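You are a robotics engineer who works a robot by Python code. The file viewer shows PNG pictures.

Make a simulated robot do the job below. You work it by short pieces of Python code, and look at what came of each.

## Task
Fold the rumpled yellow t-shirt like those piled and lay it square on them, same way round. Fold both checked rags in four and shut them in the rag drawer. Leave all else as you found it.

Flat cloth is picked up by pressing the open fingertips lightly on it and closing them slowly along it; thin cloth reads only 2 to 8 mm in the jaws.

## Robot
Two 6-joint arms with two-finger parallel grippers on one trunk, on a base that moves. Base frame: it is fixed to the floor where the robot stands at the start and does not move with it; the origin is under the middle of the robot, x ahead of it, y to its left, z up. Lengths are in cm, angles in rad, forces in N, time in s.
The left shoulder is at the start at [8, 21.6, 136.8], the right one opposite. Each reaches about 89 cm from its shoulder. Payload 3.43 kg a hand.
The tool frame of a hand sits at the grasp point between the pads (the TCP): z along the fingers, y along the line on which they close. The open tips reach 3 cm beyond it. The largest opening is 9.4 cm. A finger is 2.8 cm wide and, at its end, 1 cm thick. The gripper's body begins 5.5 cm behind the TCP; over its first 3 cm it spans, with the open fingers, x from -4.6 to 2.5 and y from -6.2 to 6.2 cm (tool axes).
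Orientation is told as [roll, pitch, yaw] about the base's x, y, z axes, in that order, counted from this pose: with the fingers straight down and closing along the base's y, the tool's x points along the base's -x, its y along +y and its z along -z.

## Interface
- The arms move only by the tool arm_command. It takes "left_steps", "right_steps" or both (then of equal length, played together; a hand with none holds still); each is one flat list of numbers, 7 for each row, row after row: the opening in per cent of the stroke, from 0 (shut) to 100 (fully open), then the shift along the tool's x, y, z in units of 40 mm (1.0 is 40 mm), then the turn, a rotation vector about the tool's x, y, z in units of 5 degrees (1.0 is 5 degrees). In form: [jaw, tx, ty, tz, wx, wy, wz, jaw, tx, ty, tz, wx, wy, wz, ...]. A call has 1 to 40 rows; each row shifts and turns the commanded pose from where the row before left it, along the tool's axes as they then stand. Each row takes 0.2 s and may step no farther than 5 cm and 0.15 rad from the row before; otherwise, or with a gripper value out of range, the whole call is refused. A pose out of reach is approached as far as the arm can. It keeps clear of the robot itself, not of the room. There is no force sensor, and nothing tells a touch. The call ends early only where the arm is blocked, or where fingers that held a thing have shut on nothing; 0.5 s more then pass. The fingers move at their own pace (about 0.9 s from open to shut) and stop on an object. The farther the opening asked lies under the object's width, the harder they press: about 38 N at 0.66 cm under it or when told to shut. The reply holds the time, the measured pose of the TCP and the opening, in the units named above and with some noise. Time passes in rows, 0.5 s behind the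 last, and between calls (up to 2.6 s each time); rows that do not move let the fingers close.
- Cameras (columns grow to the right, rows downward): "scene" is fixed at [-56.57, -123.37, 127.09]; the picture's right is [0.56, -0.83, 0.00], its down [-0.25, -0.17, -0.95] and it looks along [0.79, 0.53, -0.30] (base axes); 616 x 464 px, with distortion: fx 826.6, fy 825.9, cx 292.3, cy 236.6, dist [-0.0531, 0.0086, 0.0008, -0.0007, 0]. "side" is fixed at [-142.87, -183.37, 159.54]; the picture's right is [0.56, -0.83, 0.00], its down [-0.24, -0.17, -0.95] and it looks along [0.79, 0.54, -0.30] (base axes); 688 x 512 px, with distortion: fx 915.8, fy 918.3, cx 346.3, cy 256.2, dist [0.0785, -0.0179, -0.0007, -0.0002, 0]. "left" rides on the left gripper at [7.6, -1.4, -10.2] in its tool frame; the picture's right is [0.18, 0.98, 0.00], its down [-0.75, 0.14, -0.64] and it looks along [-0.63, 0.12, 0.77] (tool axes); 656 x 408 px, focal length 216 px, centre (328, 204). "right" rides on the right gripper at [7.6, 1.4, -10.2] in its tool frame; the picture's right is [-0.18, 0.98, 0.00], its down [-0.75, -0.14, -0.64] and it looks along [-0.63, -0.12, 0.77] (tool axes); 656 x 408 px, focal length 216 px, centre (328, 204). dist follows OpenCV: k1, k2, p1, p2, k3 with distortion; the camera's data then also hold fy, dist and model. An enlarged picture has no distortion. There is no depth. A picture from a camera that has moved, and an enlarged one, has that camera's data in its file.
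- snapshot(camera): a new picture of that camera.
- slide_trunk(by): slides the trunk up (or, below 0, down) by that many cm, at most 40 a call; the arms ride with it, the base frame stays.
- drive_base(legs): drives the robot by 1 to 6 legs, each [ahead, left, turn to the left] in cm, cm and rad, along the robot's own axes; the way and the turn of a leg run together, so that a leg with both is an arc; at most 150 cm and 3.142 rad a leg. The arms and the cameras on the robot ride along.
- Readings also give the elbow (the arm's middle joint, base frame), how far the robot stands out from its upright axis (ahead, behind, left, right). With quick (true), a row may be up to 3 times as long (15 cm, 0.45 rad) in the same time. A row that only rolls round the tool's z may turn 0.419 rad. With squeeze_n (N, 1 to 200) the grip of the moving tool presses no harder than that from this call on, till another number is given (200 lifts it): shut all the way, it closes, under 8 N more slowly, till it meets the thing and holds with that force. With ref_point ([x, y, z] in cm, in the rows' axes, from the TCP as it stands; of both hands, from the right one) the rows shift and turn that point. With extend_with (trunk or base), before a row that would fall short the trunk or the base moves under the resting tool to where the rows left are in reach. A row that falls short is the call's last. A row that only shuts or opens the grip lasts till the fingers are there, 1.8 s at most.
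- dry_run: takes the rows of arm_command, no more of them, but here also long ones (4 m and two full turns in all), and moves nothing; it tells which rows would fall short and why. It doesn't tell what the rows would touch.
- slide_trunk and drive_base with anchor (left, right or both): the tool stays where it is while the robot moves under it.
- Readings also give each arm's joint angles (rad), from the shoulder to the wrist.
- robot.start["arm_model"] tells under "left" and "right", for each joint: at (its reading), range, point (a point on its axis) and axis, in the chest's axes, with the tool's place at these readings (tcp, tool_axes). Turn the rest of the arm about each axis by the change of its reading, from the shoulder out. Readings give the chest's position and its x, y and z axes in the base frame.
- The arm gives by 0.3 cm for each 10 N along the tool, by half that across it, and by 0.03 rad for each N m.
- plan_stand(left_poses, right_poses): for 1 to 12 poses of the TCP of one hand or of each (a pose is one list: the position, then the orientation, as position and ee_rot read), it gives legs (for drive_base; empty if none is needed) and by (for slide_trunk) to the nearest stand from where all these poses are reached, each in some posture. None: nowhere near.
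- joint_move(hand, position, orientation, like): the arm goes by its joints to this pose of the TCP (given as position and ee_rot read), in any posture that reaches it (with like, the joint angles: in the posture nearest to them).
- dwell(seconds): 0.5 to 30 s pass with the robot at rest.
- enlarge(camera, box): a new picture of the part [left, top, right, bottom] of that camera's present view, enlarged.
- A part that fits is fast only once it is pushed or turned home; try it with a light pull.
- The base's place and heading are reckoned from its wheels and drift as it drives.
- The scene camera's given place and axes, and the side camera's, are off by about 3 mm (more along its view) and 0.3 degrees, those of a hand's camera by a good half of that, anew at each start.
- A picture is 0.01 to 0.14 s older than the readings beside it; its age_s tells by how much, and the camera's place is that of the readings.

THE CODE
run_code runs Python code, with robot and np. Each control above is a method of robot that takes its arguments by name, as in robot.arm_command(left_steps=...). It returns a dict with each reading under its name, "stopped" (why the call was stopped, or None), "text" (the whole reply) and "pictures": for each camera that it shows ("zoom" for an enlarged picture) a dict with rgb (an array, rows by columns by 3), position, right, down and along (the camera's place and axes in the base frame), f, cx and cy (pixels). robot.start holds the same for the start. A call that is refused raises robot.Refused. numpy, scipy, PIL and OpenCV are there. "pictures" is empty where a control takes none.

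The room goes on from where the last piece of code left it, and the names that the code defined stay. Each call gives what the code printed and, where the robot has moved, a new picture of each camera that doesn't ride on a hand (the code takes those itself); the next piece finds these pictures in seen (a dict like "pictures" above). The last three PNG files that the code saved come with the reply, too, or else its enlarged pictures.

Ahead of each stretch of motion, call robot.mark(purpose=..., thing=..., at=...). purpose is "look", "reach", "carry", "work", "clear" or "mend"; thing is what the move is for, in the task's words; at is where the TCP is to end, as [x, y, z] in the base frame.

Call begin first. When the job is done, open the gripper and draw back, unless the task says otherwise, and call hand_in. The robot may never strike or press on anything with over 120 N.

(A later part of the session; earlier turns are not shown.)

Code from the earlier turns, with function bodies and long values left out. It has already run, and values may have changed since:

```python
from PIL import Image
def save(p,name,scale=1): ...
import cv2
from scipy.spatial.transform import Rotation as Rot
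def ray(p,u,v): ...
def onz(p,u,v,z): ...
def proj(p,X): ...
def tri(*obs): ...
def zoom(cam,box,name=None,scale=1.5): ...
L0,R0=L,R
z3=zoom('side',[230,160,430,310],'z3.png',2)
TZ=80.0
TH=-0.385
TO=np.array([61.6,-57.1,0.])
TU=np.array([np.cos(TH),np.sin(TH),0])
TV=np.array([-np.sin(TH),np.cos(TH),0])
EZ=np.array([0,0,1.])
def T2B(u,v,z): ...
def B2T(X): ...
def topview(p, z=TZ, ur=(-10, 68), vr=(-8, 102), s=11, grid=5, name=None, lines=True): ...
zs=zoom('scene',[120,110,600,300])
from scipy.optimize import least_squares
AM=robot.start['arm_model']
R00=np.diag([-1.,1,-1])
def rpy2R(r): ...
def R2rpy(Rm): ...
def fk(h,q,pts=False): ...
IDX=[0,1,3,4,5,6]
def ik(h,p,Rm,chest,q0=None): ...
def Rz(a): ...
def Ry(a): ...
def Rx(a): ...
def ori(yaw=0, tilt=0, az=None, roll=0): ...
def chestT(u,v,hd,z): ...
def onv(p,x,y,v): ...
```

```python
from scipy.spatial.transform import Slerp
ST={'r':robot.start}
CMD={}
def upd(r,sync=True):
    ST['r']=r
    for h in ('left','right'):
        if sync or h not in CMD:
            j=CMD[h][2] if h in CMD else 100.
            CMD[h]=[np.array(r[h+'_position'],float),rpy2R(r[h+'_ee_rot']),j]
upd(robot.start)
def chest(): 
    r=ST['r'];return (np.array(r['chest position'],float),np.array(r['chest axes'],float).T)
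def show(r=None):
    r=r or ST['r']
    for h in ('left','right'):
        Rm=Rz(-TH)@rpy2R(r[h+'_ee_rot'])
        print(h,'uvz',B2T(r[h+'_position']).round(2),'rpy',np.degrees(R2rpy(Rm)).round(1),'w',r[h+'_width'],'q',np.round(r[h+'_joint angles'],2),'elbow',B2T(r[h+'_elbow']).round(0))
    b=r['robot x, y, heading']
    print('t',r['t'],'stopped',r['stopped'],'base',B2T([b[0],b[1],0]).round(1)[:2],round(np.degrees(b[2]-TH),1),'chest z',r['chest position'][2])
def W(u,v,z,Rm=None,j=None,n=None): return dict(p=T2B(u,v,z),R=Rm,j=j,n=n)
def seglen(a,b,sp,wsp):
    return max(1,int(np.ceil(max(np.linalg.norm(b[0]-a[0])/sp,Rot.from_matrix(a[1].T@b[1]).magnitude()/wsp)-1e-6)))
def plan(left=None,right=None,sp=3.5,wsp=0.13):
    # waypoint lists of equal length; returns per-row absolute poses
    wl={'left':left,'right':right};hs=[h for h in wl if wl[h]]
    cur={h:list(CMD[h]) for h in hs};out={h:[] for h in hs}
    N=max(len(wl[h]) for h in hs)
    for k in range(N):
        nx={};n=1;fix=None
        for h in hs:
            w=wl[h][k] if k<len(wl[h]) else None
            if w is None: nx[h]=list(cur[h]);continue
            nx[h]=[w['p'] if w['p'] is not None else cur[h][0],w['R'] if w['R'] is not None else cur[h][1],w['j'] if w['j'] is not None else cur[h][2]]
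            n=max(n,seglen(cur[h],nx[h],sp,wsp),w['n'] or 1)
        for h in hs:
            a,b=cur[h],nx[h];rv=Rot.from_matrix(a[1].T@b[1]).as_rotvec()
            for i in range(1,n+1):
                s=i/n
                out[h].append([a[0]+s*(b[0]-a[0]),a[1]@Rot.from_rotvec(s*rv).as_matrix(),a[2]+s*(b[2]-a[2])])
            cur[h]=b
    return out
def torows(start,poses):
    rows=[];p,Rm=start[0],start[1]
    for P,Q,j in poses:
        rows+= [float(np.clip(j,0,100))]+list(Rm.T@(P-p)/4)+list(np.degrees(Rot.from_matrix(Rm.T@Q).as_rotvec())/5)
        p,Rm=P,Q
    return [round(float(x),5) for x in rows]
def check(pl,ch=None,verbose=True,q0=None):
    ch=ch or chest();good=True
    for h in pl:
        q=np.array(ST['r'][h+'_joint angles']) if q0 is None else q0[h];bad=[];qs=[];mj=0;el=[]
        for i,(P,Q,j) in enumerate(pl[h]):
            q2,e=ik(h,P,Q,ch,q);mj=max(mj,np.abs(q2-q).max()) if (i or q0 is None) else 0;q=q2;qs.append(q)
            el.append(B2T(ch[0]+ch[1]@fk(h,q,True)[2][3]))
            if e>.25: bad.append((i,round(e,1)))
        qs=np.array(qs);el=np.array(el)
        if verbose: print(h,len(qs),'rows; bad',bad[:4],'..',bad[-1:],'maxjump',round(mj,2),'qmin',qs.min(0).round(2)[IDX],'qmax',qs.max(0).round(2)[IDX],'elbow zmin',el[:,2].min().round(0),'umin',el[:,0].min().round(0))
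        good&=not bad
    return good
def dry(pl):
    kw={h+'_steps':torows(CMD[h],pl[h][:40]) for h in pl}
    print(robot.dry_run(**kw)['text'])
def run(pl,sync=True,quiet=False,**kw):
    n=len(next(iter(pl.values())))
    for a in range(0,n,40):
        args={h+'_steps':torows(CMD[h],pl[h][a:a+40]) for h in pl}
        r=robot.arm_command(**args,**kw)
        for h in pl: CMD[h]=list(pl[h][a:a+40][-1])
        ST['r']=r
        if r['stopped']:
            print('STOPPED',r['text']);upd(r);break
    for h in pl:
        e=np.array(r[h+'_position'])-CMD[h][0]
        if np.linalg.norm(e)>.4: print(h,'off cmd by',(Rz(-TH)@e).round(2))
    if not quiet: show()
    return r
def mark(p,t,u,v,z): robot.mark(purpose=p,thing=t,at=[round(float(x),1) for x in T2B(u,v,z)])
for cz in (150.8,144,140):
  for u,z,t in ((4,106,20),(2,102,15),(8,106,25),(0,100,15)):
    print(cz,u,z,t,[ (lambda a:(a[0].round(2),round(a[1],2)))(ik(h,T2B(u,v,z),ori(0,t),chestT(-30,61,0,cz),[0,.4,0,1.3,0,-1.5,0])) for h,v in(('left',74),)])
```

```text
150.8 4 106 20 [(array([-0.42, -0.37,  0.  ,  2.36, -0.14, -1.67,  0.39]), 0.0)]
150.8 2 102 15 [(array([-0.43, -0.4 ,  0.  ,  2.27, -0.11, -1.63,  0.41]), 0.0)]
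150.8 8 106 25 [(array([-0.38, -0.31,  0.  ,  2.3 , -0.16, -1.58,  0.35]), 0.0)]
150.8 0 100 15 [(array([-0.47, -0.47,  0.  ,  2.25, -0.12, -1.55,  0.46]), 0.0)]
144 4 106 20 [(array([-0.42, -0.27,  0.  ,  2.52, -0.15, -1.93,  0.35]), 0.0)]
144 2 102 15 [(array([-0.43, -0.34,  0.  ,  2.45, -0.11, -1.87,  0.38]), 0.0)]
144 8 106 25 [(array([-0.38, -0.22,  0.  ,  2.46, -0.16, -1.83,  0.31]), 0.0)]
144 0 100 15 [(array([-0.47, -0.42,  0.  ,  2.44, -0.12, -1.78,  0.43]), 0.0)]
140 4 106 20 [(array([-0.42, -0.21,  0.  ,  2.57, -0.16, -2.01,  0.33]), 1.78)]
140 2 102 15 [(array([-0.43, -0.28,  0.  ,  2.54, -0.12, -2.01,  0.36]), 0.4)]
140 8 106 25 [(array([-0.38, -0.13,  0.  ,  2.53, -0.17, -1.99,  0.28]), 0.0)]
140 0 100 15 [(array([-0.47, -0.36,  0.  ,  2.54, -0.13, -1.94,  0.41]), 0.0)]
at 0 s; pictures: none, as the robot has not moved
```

```python
mark('reach','yellow t-shirt',5,75,106)
r=robot.slide_trunk(by=7.5);upd(r)
Rl=Ry(-np.radians(20))@R00
pl=plan(left=[dict(p=np.array([35,14,106.]),R=Rl,j=100,n=None)],right=[dict(p=np.array([35,-17,106.]),R=Rl,j=100,n=None)],sp=4)
if check(pl):
    run(pl)
    def legs_to(pts):
        x,y,h=ST['r']['robot x, y, heading'];out=[]
        for u,v,hd in pts:
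            P=T2B(u,v,0);d=Rz(-h)@(P-np.array([x,y,0]));h2=TH+np.radians(hd)
            out.append([float(d[0]),float(d[1]),float(h2-h)]);x,y,h=P[0],P[1],h2
        return out
    lg=legs_to([(-54,40,0),(-30,61,0)]);print(lg)
    r=robot.drive_base(legs=lg);upd(r);show();print(r['text'])
```

```text
left 8 rows; bad [] .. [] maxjump 0.15 qmin [-0.64 -0.26  1.72 -0.14 -2.    0.3 ] qmax [-0.36  0.28  2.5  -0.03 -1.91  0.63] elbow zmin 108.0 umin -85.0
right 8 rows; bad [(1, 0.4), (2, 0.3)] .. [(2, 0.3)] maxjump 0.18 qmin [-0.22 -0.29  1.87 -0.08 -2.01 -0.55] qmax [ 0.56  0.17  2.53  0.07 -1.9   0.19] elbow zmin 108.0 umin -69.0
at 1 s; pictures: scene, side
```

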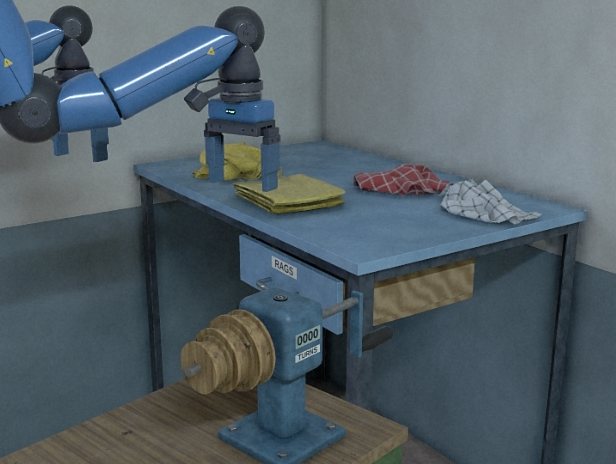

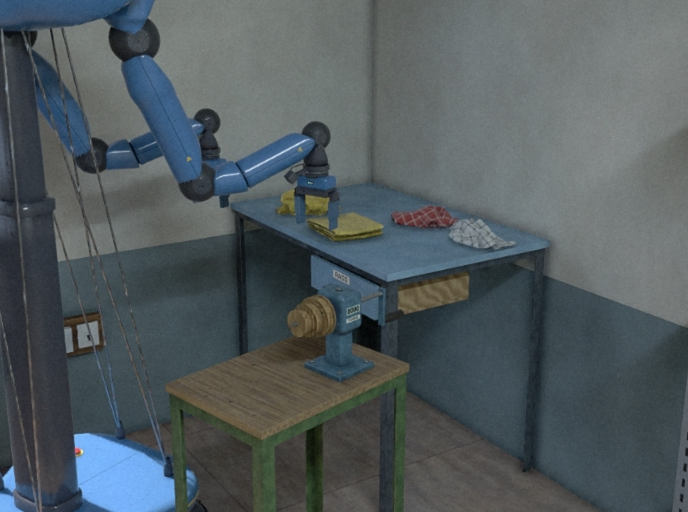

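```python
def legs_to(pts):
    x,y,h=ST['r']['robot x, y, heading'];out=[]
    for u,v,hd in pts:
        P=T2B(u,v,0);d=Rz(-h)@(P-np.array([x,y,0]));h2=TH+np.radians(hd)
        out.append([float(d[0]),float(d[1]),float(h2-h)]);x,y,h=P[0],P[1],h2
    return out
Rm_=Ry(-np.radians(13))@R00
pl=plan(left=[dict(p=np.array([40.2,3.3,102.5]),R=Rm_,j=100,n=None),dict(p=np.array([35,14,106.]),R=Rl,j=100,n=None)],right=[dict(p=np.array([39.3,-31.7,102.5]),R=Rm_,j=100,n=None),dict(p=np.array([35,-17,106.]),R=Rl,j=100,n=None)],sp=4)
if check(pl):
    run(pl)
    lg=legs_to([(-54,40,0),(-30,61,0)]);print(lg)
    r=robot.drive_base(legs=lg);upd(r);show();print(r['text'])
    L=robot.snapshot(camera='left')['pictures']['left']; R=robot.snapshot(camera='right')['pictures']['right']
    save(L,'L.png',2); save(R,'R.png',2)
```

```text
left 8 rows; bad [] .. [] maxjump 0.16 qmin [-0.64 -0.26  1.73 -0.15 -1.97  0.3 ] qmax [-0.36  0.27  2.5  -0.04 -1.91  0.63] elbow zmin 108.0 umin -85.0
right 8 rows; bad [] .. [] maxjump 0.18 qmin [-0.22 -0.29  1.88 -0.08 -2.   -0.55] qmax [ 0.56  0.17  2.53  0.09 -1.9   0.19] elbow zmin 108.0 umin -69.0
left uvz [-51.34  55.92 106.05] rpy [ -0.1 -19.9  22.2] w 9.4 q [-0.36 -0.26  0.    2.51 -0.13 -1.92  0.3 ] elbow [-85.  53. 108.]
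right uvz [-39.7   27.15 105.99] rpy [ -0.2 -20.2  21.9] w 9.4 q [-0.23 -0.29  0.    2.53 -0.09 -1.89  0.19] elbow [-69.   9. 108.]
t 3.6 stopped None base [-78.5  29.3] 22.0 chest z 144.29
[[26.724544612348204, 0.7188555908784804, -0.384], [23.999999999999996, 20.999999999999996, 0.0]]
left uvz [  6.71  71.25 106.01] rpy [ -0.1 -19.8   0.3] w 9.4 q [-0.36 -0.26  0.    2.51 -0.13 -1.92  0.3 ] elbow [-26.  81. 108.]
right uvz [  6.82  40.21 106.  ] rpy [ -0.3 -20.1   0.2] w 9.4 q [-0.23 -0.29  0.    2.53 -0.09 -1.89  0.19] elbow [-27.  34. 108.]
t 8.9 stopped None base [-28.1  57.3] -0.2 chest z 144.29
t: 8.9
left_position: [94.58, 6.41, 106.01]
left_ee_rot: [-0.002, -0.346, -0.379]
left_width: 9.4
left_joint angles: [-0.36, -0.258, 0.0, 2.506, -0.127, -1.92, 0.298]
left_elbow: [68.1, 27.2, 108.3]
right_position: [83.02, -22.39, 106.0]
right_ee_rot: [-0.005, -0.351, -0.381]
right_width: 9.4
right_joint angles: [-0.229, -0.29, 0.0, 2.527, -0.086, -1.894, 0.187]
right_elbow: [49.5, -15.6, 108.5]
trunk travel left (down, up): [-77.4, 6.6]
robot x, y, heading: [57.1, 6.5, -0.388]
stands out: [37.0, 41.0, 32.0, 33.0]
chest position: [56.94, 6.44, 144.29]
chest axes: [[0.9281, -0.3723, -0.0009], [0.3723, 0.9281, -0.0009], [0.0012, 0.0005, 1.0]]
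at 9 s; pictures: scene, side, L.png, R.png
```

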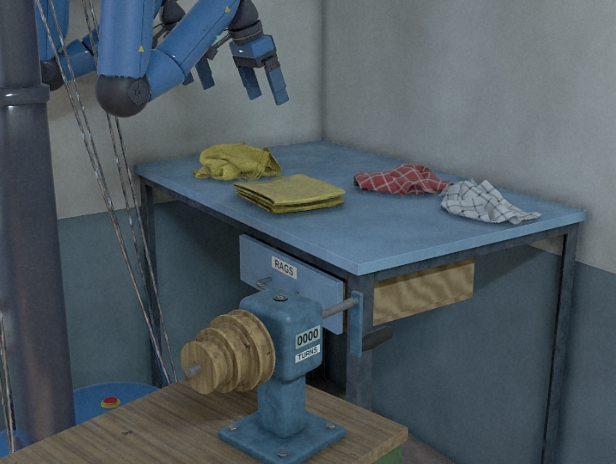

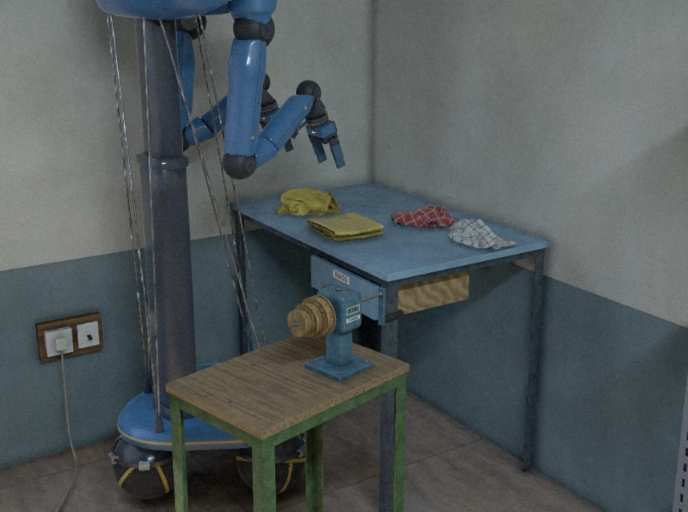

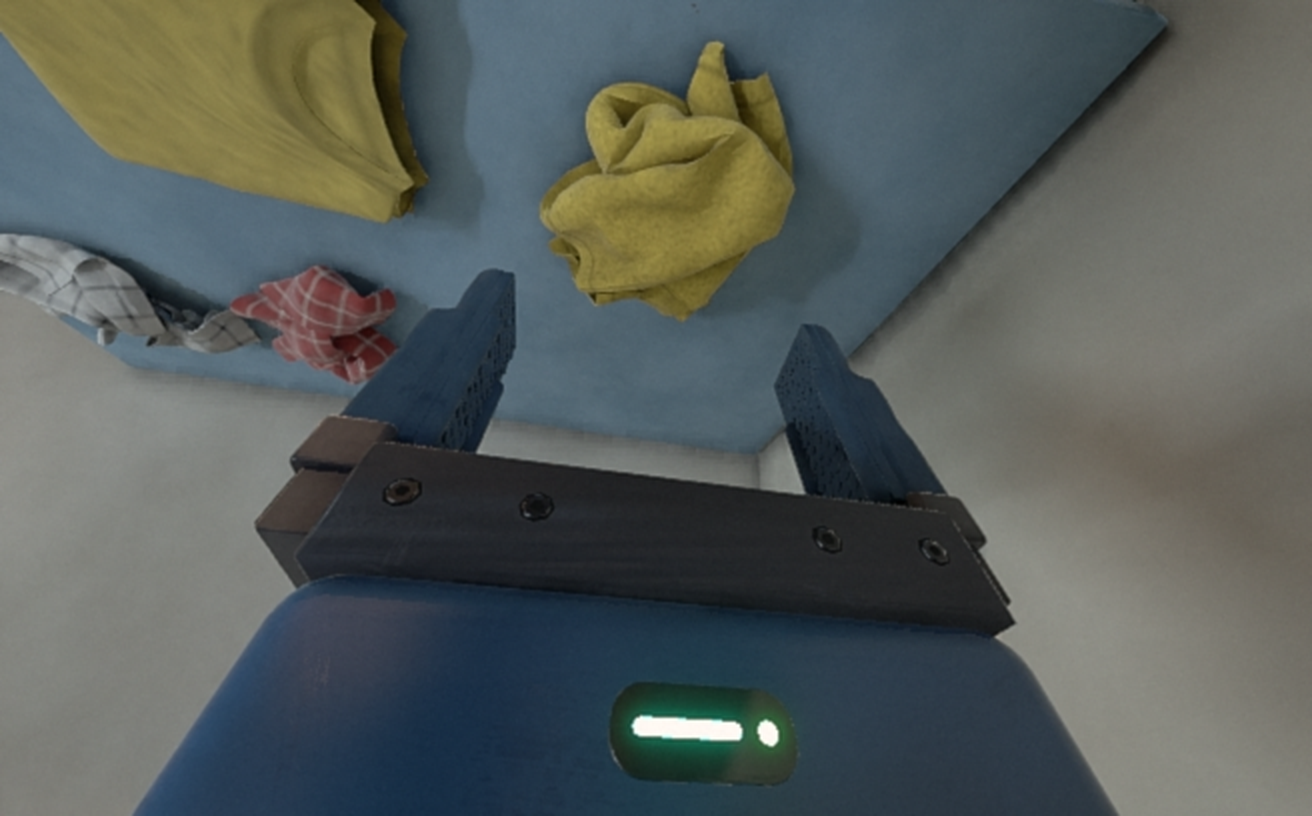

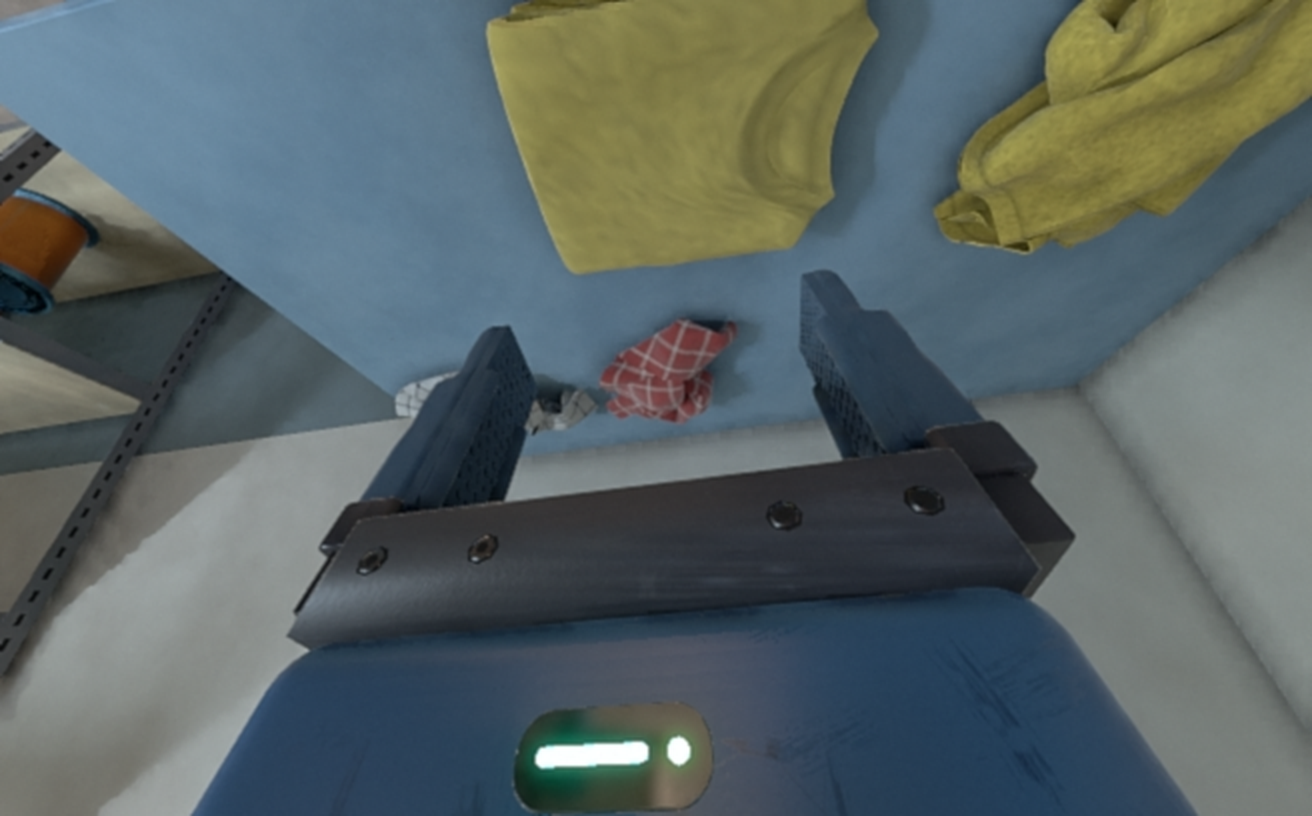

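```python
L1,R1=L,R
def upright(p,name,scale=2):
    im=Image.fromarray(np.asarray(p['rgb']).astype(np.uint8));im=im.resize((int(im.width*scale),int(im.height*scale)),Image.LANCZOS);im.save(name)
zR=zoom('right',[220,0,470,155]);zL=zoom('left',[200,0,470,175])
a=topview(zR,z=84,ur=(0,30),vr=(25,60),s=30,name='t1.png');
zL2=zoom('left',[230,10,440,170],'zl.png',2)
zS=zoom('scene',[185,130,295,195],'zs.png',2)
```

```text
at 9 s; pictures: t1.png, zl.png, zs.png
```

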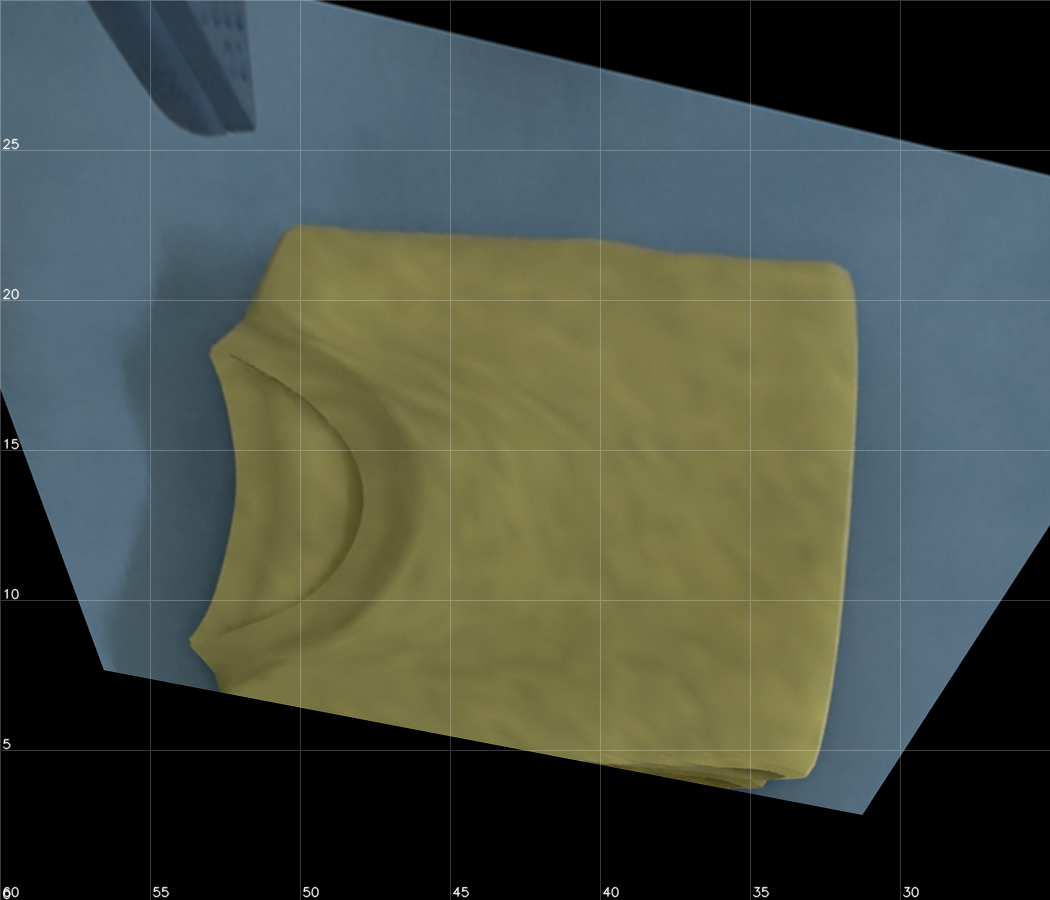

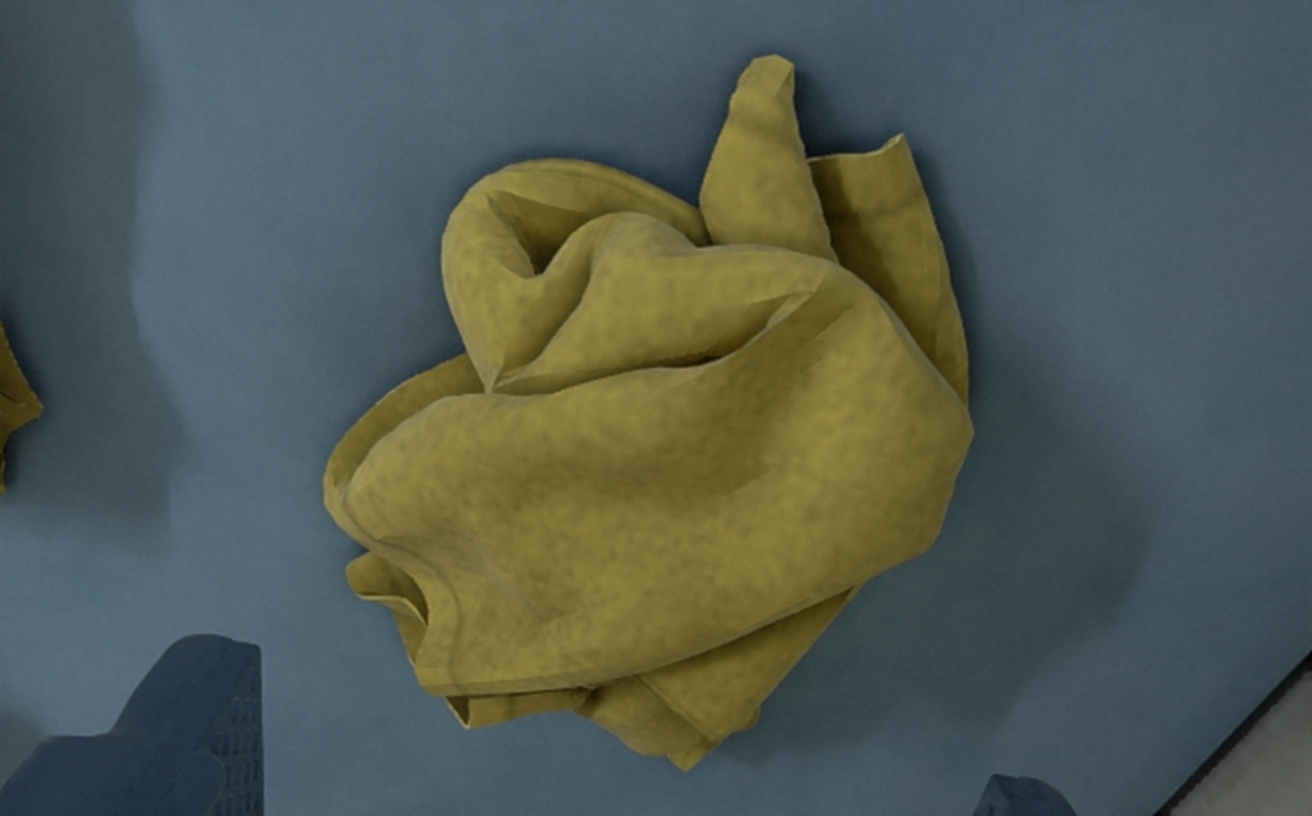

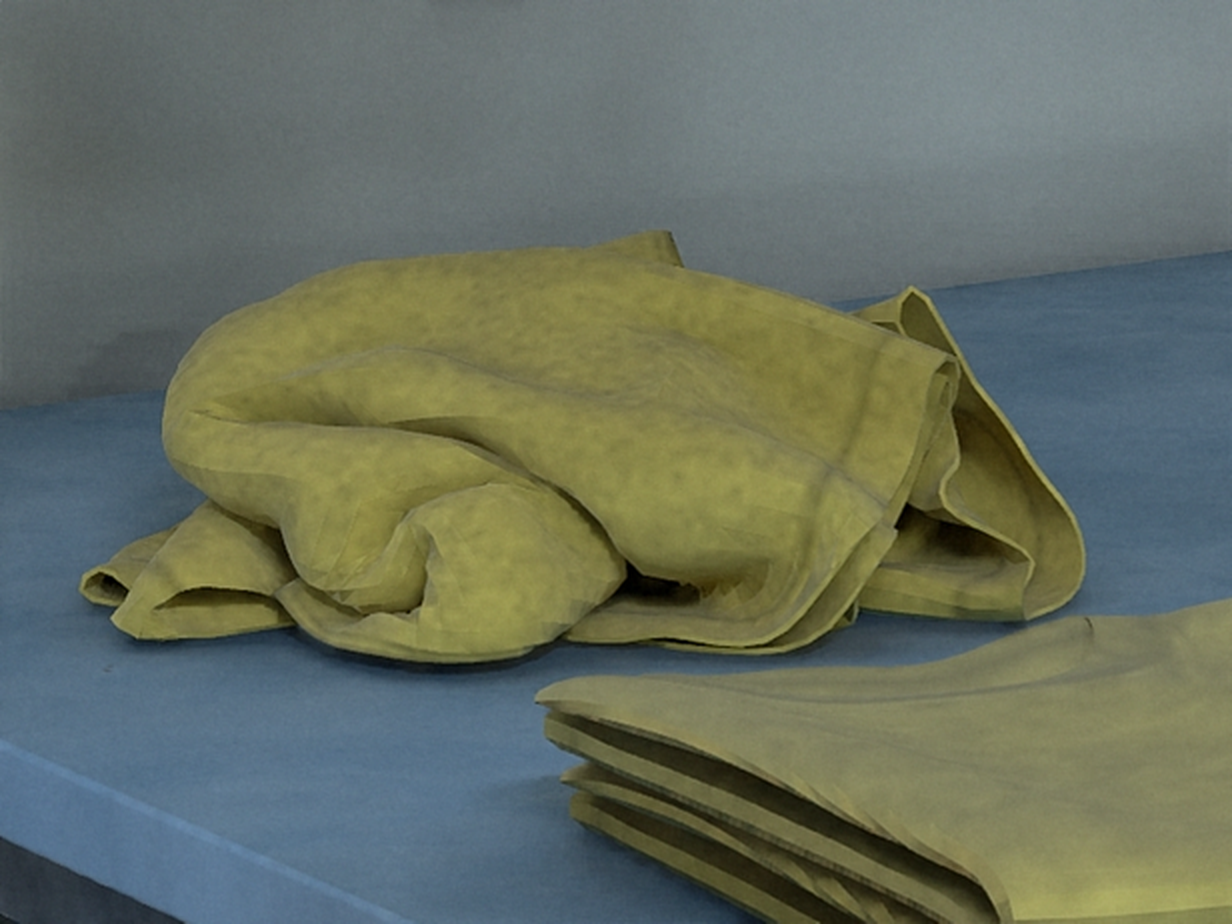

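```python
zP=zoom('scene',[228,160,352,222],'zp.png',2)
zR2=zoom('right',[456,0,656,135],'zr.png',2)
zD=zoom('side',[268,172,352,226],'zd.png',2)
```

```text
at 9 s; pictures: zp.png, zr.png, zd.png
```

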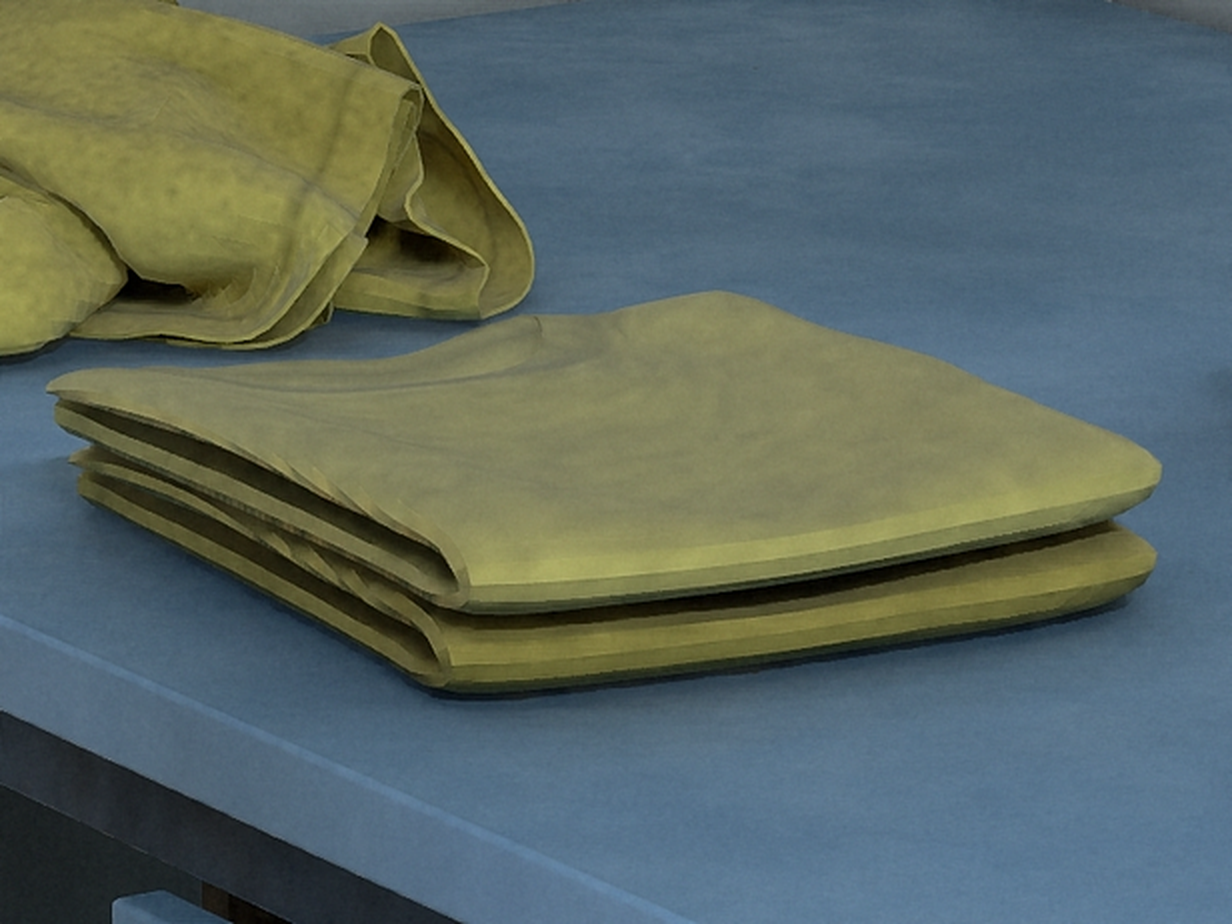

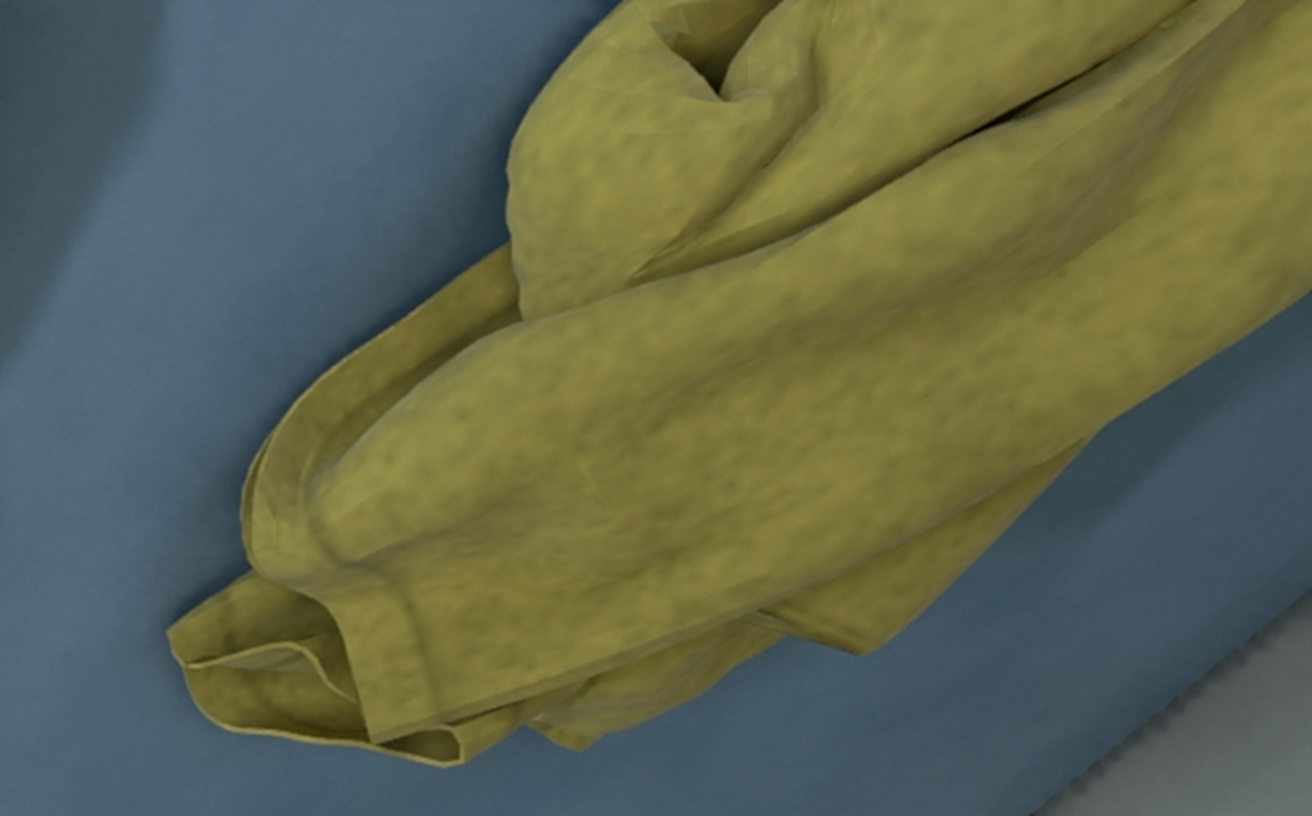

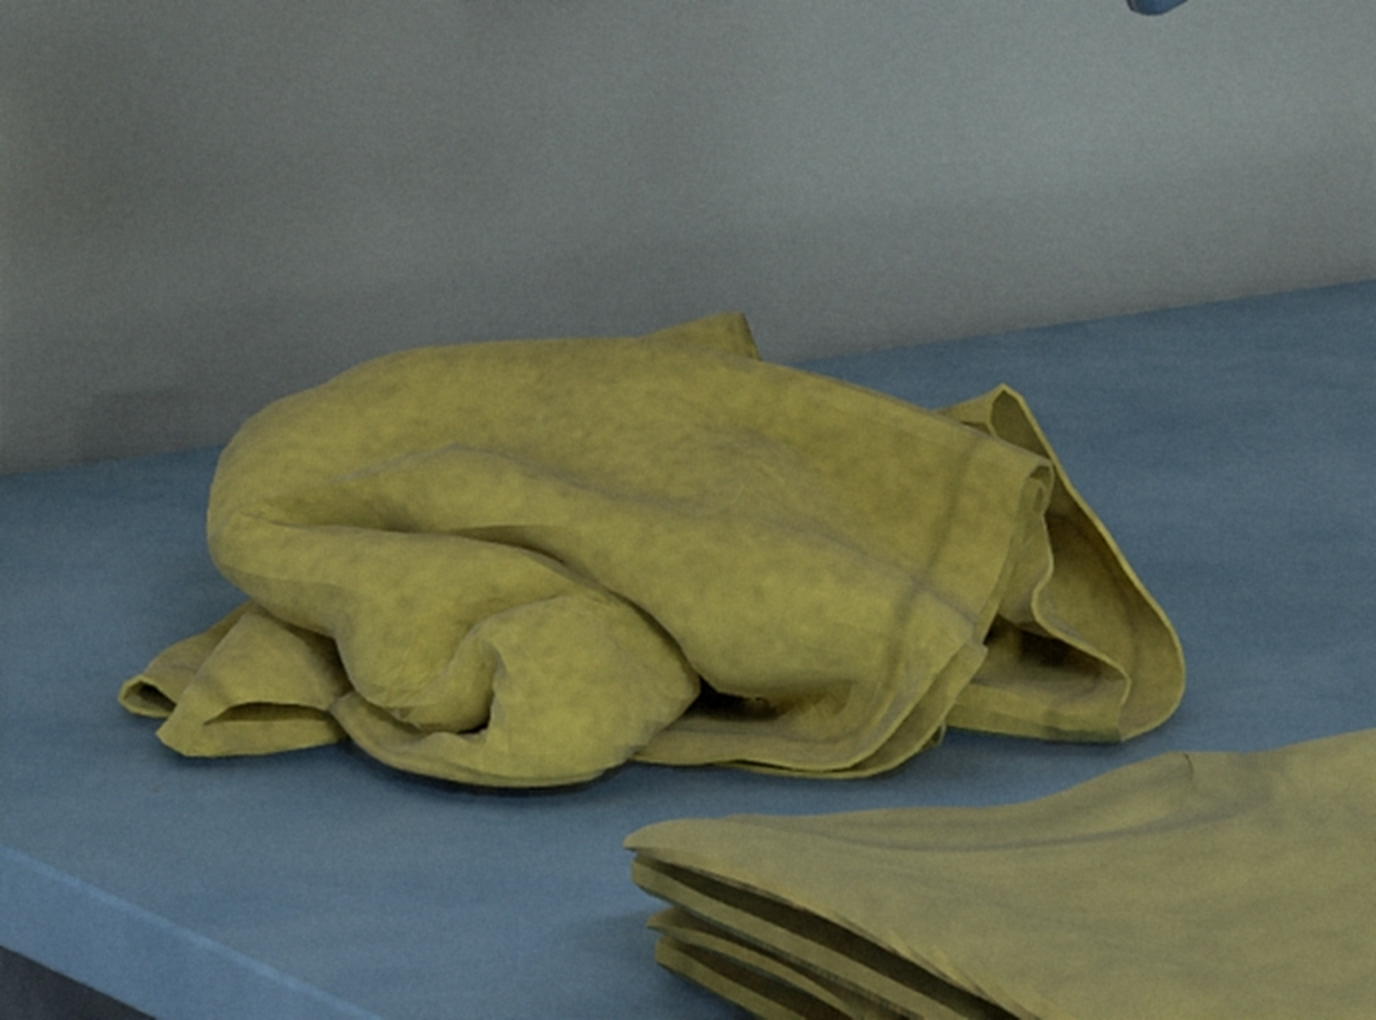

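```python
def t3(*obs):
    X,e=tri(*[(p,x/2,y/2) for p,x,y in obs]);return B2T(X).round(2),e
print('hem corner',t3((zL2,347,570),(zR2,168,632)),t3((zL2,347,570),(zR2,168,632),(zD,1120,738)))
print('hem top fold',t3((zL2,428,692),(zR2,372,742)),t3((zL2,428,692),(zR2,372,742),(zD,1045,465)))
print('hem peak',t3((zL2,467,727),(zR2,455,765)),t3((zL2,467,727),(zR2,455,765),(zD,1003,385)))
print('far corner',t3((zL2,686,770),(zR2,582,750)),t3((zL2,686,770),(zD,742,314)),t3((zL2,686,770),(zR2,865,655)))
print('sleeve',t3((zL2,775,55),(zD,175,752)),t3((zL2,903,135),(zD,122,695)))
print('pile',t3((L1,388,221),(R1,792,247)),t3((L1,414,184),(R1,833,197)),t3((L1,113,156),(R1,577,273)))
print('table corners',[B2T(onz(p,x/2,y/2,80)).round(1) for p,x,y in [(L1,1167,22),(L1,757,452),(R1,1080,386),(R1,0,35),(R1,130,3),(R1,395,400),(L1,128,365)]], t3((L1,757,452),(R1,1080,386)))
topview(zL2,z=82,ur=(0,42),vr=(52,92),s=22,name='t1.png');
```

```text
hem corner (array([23.78, 63.06, 81.05]), [0.08, 0.08]) (array([24.42, 63.13, 80.24]), [0.27, 0.4, 0.26])
hem top fold (array([24.28, 66.65, 85.84]), [0.06, 0.06]) (array([24.84, 66.75, 85.28]), [0.17, 0.35, 0.23])
hem peak (array([24.32, 68.14, 87.08]), [0.07, 0.07]) (array([24.76, 68.22, 86.68]), [0.14, 0.27, 0.19])
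far corner (array([29.87, 76.84, 82.2 ]), [0.08, 0.08]) (array([23.53, 75.75, 87.21]), [0.53, 0.53]) (array([22.27, 75.35, 88.4 ]), [0.49, 0.49])
sleeve (array([ 7.32, 73.49, 79.84]), [0.29, 0.29]) (array([ 8.09, 77.07, 80.21]), [0.27, 0.27])
pile (array([22.74, 50.51, 83.48]), [0.11, 0.11]) (array([19.11, 53.38, 82.94]), [0.05, 0.05]) (array([21.15, 32.14, 83.84]), [0.08, 0.08])
table corners [array([ 1. , 98.2, 80. ]), array([61.5, 97.8, 80. ]), array([63.6, 99.3, 80. ]), array([ 0.5,  4.7, 80. ]), array([ 0.7, 13.3, 80. ]), array([40.6, -0.7, 80. ]), array([61.8, -0.2, 80. ])] (array([61.6 , 97.75, 80.46]), [0.48, 0.48])
at 9 s; pictures: t1.png
```

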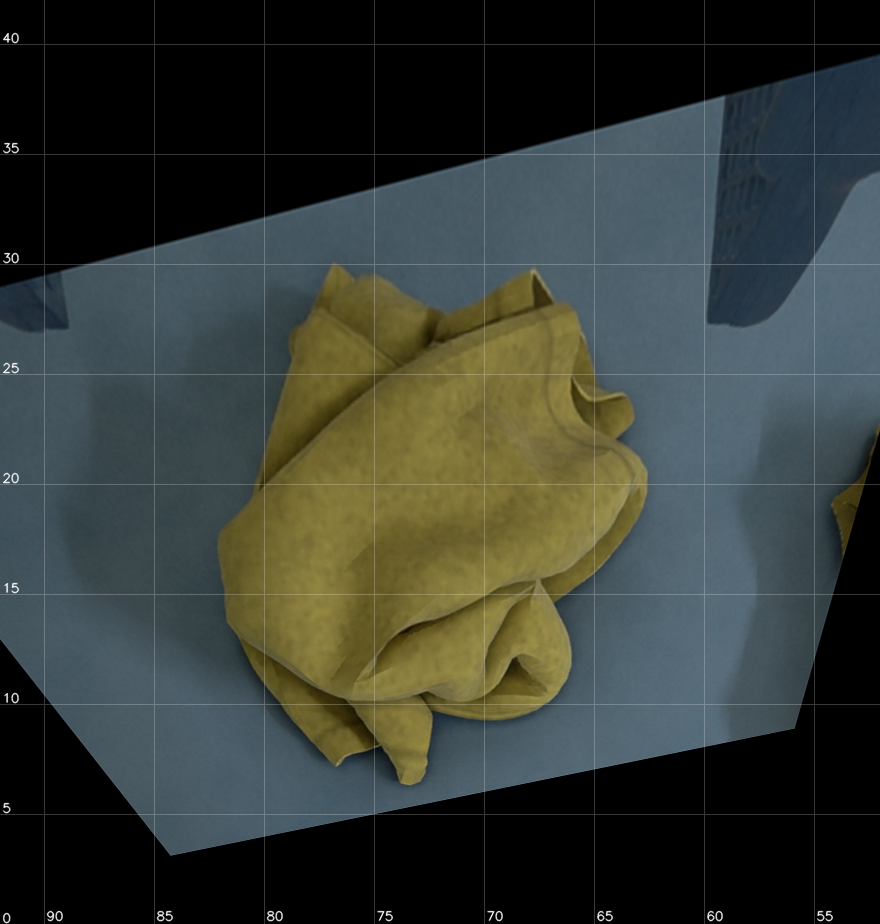

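```python
def snap(cam): return robot.snapshot(camera=cam)['pictures'][cam]
pl=plan(right=[W(24.6,62.4,93,ori(112,10),50)],sp=3.5,wsp=.14)
if check(pl):
    mark('reach','yellow t-shirt',24.3,63.6,83)
    run(pl)
    R2=zoom('right',[160,0,496,260],'zr.png',2); 
    L2=zoom('left',[200,40,440,200],'zl.png',2)
```

```text
right 14 rows; bad [] .. [] maxjump 0.16 qmin [-0.47 -0.25  1.2  -0.05 -1.87 -1.47] qmax [-0.25  0.47  2.47  0.18 -1.65  0.08] elbow zmin 108.0 umin -26.0
left uvz [  6.64  71.16 106.05] rpy [ -0.  -19.8   0.3] w 9.4 q [-0.36 -0.26  0.    2.51 -0.13 -1.92  0.3 ] elbow [-26.  81. 108.]
right uvz [24.57 62.36 93.09] rpy [  0.  -10.3 112.2] w 4.72 q [-0.47  0.48  0.    1.2   0.18 -1.66 -1.47] elbow [ -3.  44. 114.]
t 12.3 stopped None base [-28.1  57.2] -0.2 chest z 144.29
at 12 s; pictures: scene, side, zr.png, zl.png
```

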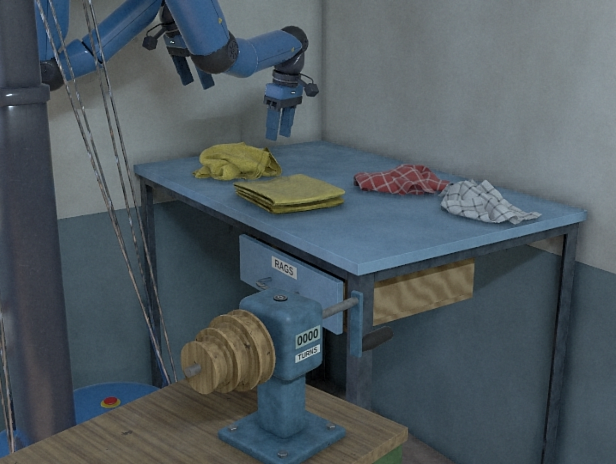

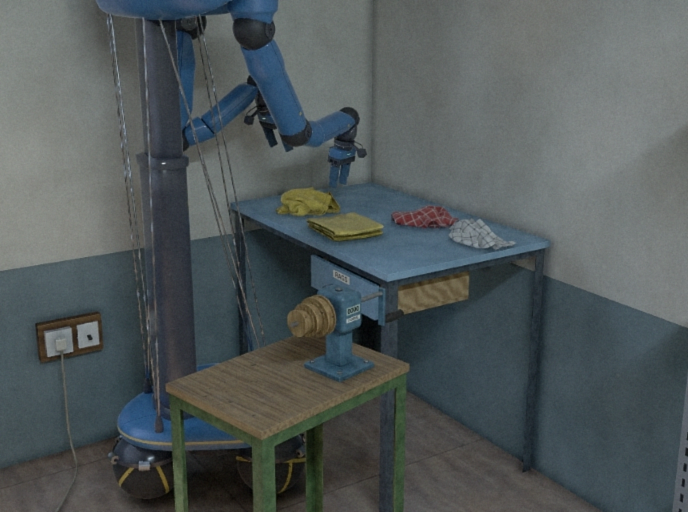

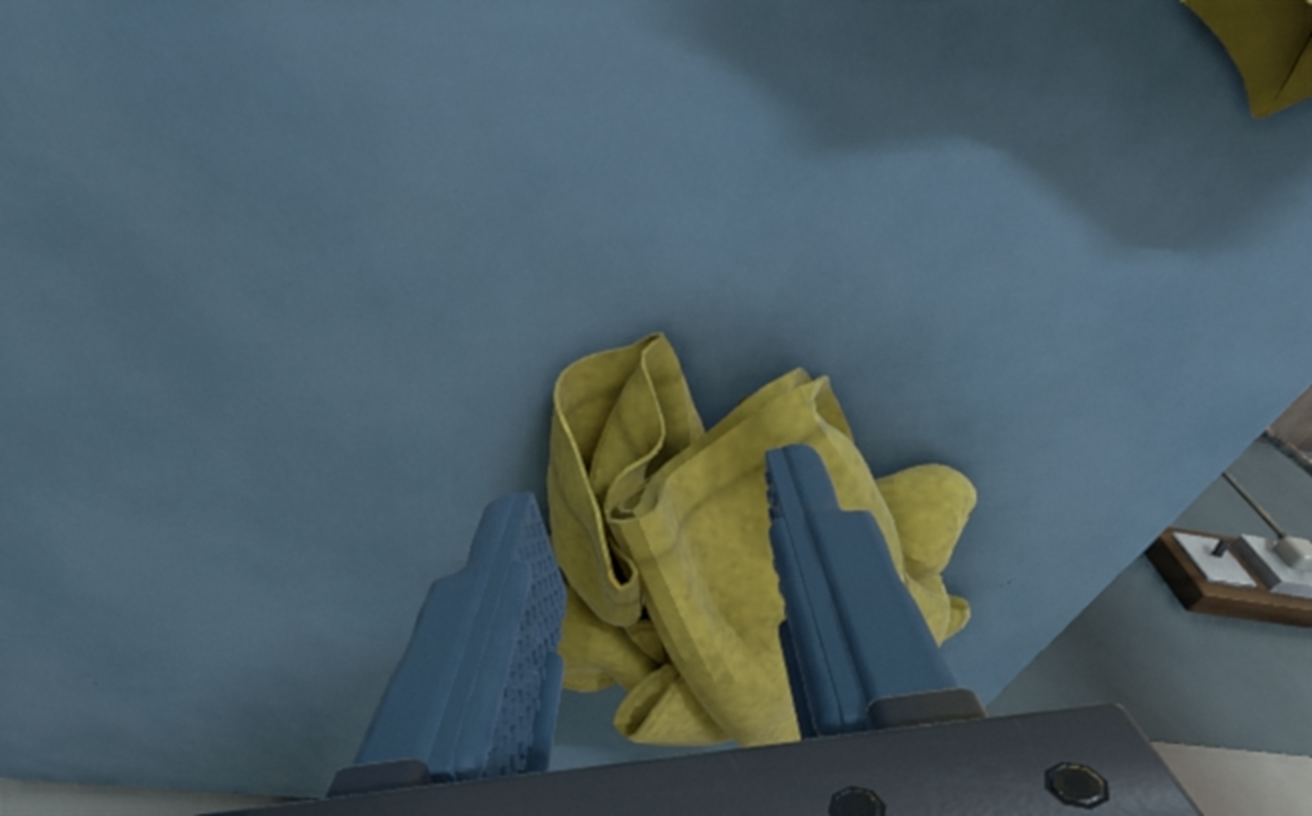

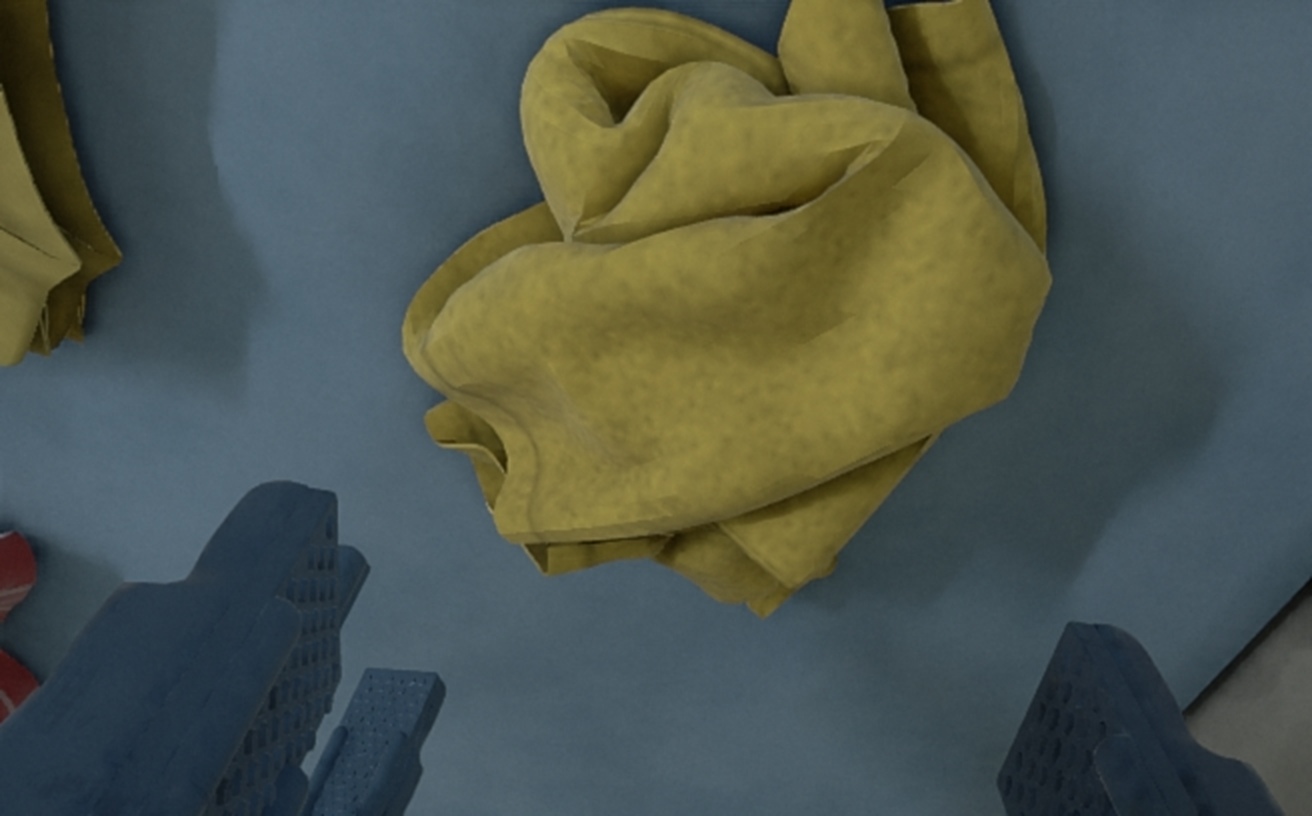

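```python
R2b=zoom('right',[270,90,390,200],'zr.png',2)
L2b=zoom('left',[300,0,396,60],'zl.png',1)
print('corner',t3((R2,660,335),(zL2,358,556)),t3((R2,660,335),(zR2,168,632)),t3((R2,660,335),(zR2,168,632),(zD,1120,738)))
print('speck',t3((R2,1011,582),(L1,695,7)), t3((R2,1011,582),(zS,110,667)))
print('outer',t3((R2,560,380),(zR2,215,722)),t3((R2,560,380),(zD,1183,680)))
print('inner',t3((R2,642,362),(zR2,187,665)),t3((R2,642,362),(zD,1130,685)))
print('bulge',t3((R2,803,368),(zD,945,735)),t3((R2,825,378),(zL2,325,490)))
topview(R2,z=81,ur=(12,36),vr=(56,80),s=36,grid=2,name='t1.png');
```

```text
corner (array([23.79, 63.28, 80.32]), [0.02, 0.02]) (array([23.83, 63.08, 80.86]), [0.06, 0.06]) (array([24.12, 63.17, 80.31]), [0.35, 0.29, 0.48])
speck (array([ 5.5 , 71.71, 80.26]), [0.16, 0.16]) (array([ 5.39, 71.59, 79.85]), [0.27, 0.27])
outer (array([26.73, 64.94, 81.64]), [0.26, 0.26]) (array([27.  , 64.98, 80.62]), [0.32, 0.32])
inner (array([24.34, 63.51, 81.76]), [0.0, 0.0]) (array([24.6 , 63.46, 81.23]), [0.41, 0.41])
bulge (array([19.48, 62.7 , 81.12]), [0.46, 0.46]) (array([19.12, 62.65, 82.96]), [0.28, 0.28])
at 12 s; pictures: zr.png, zl.png, t1.png
```

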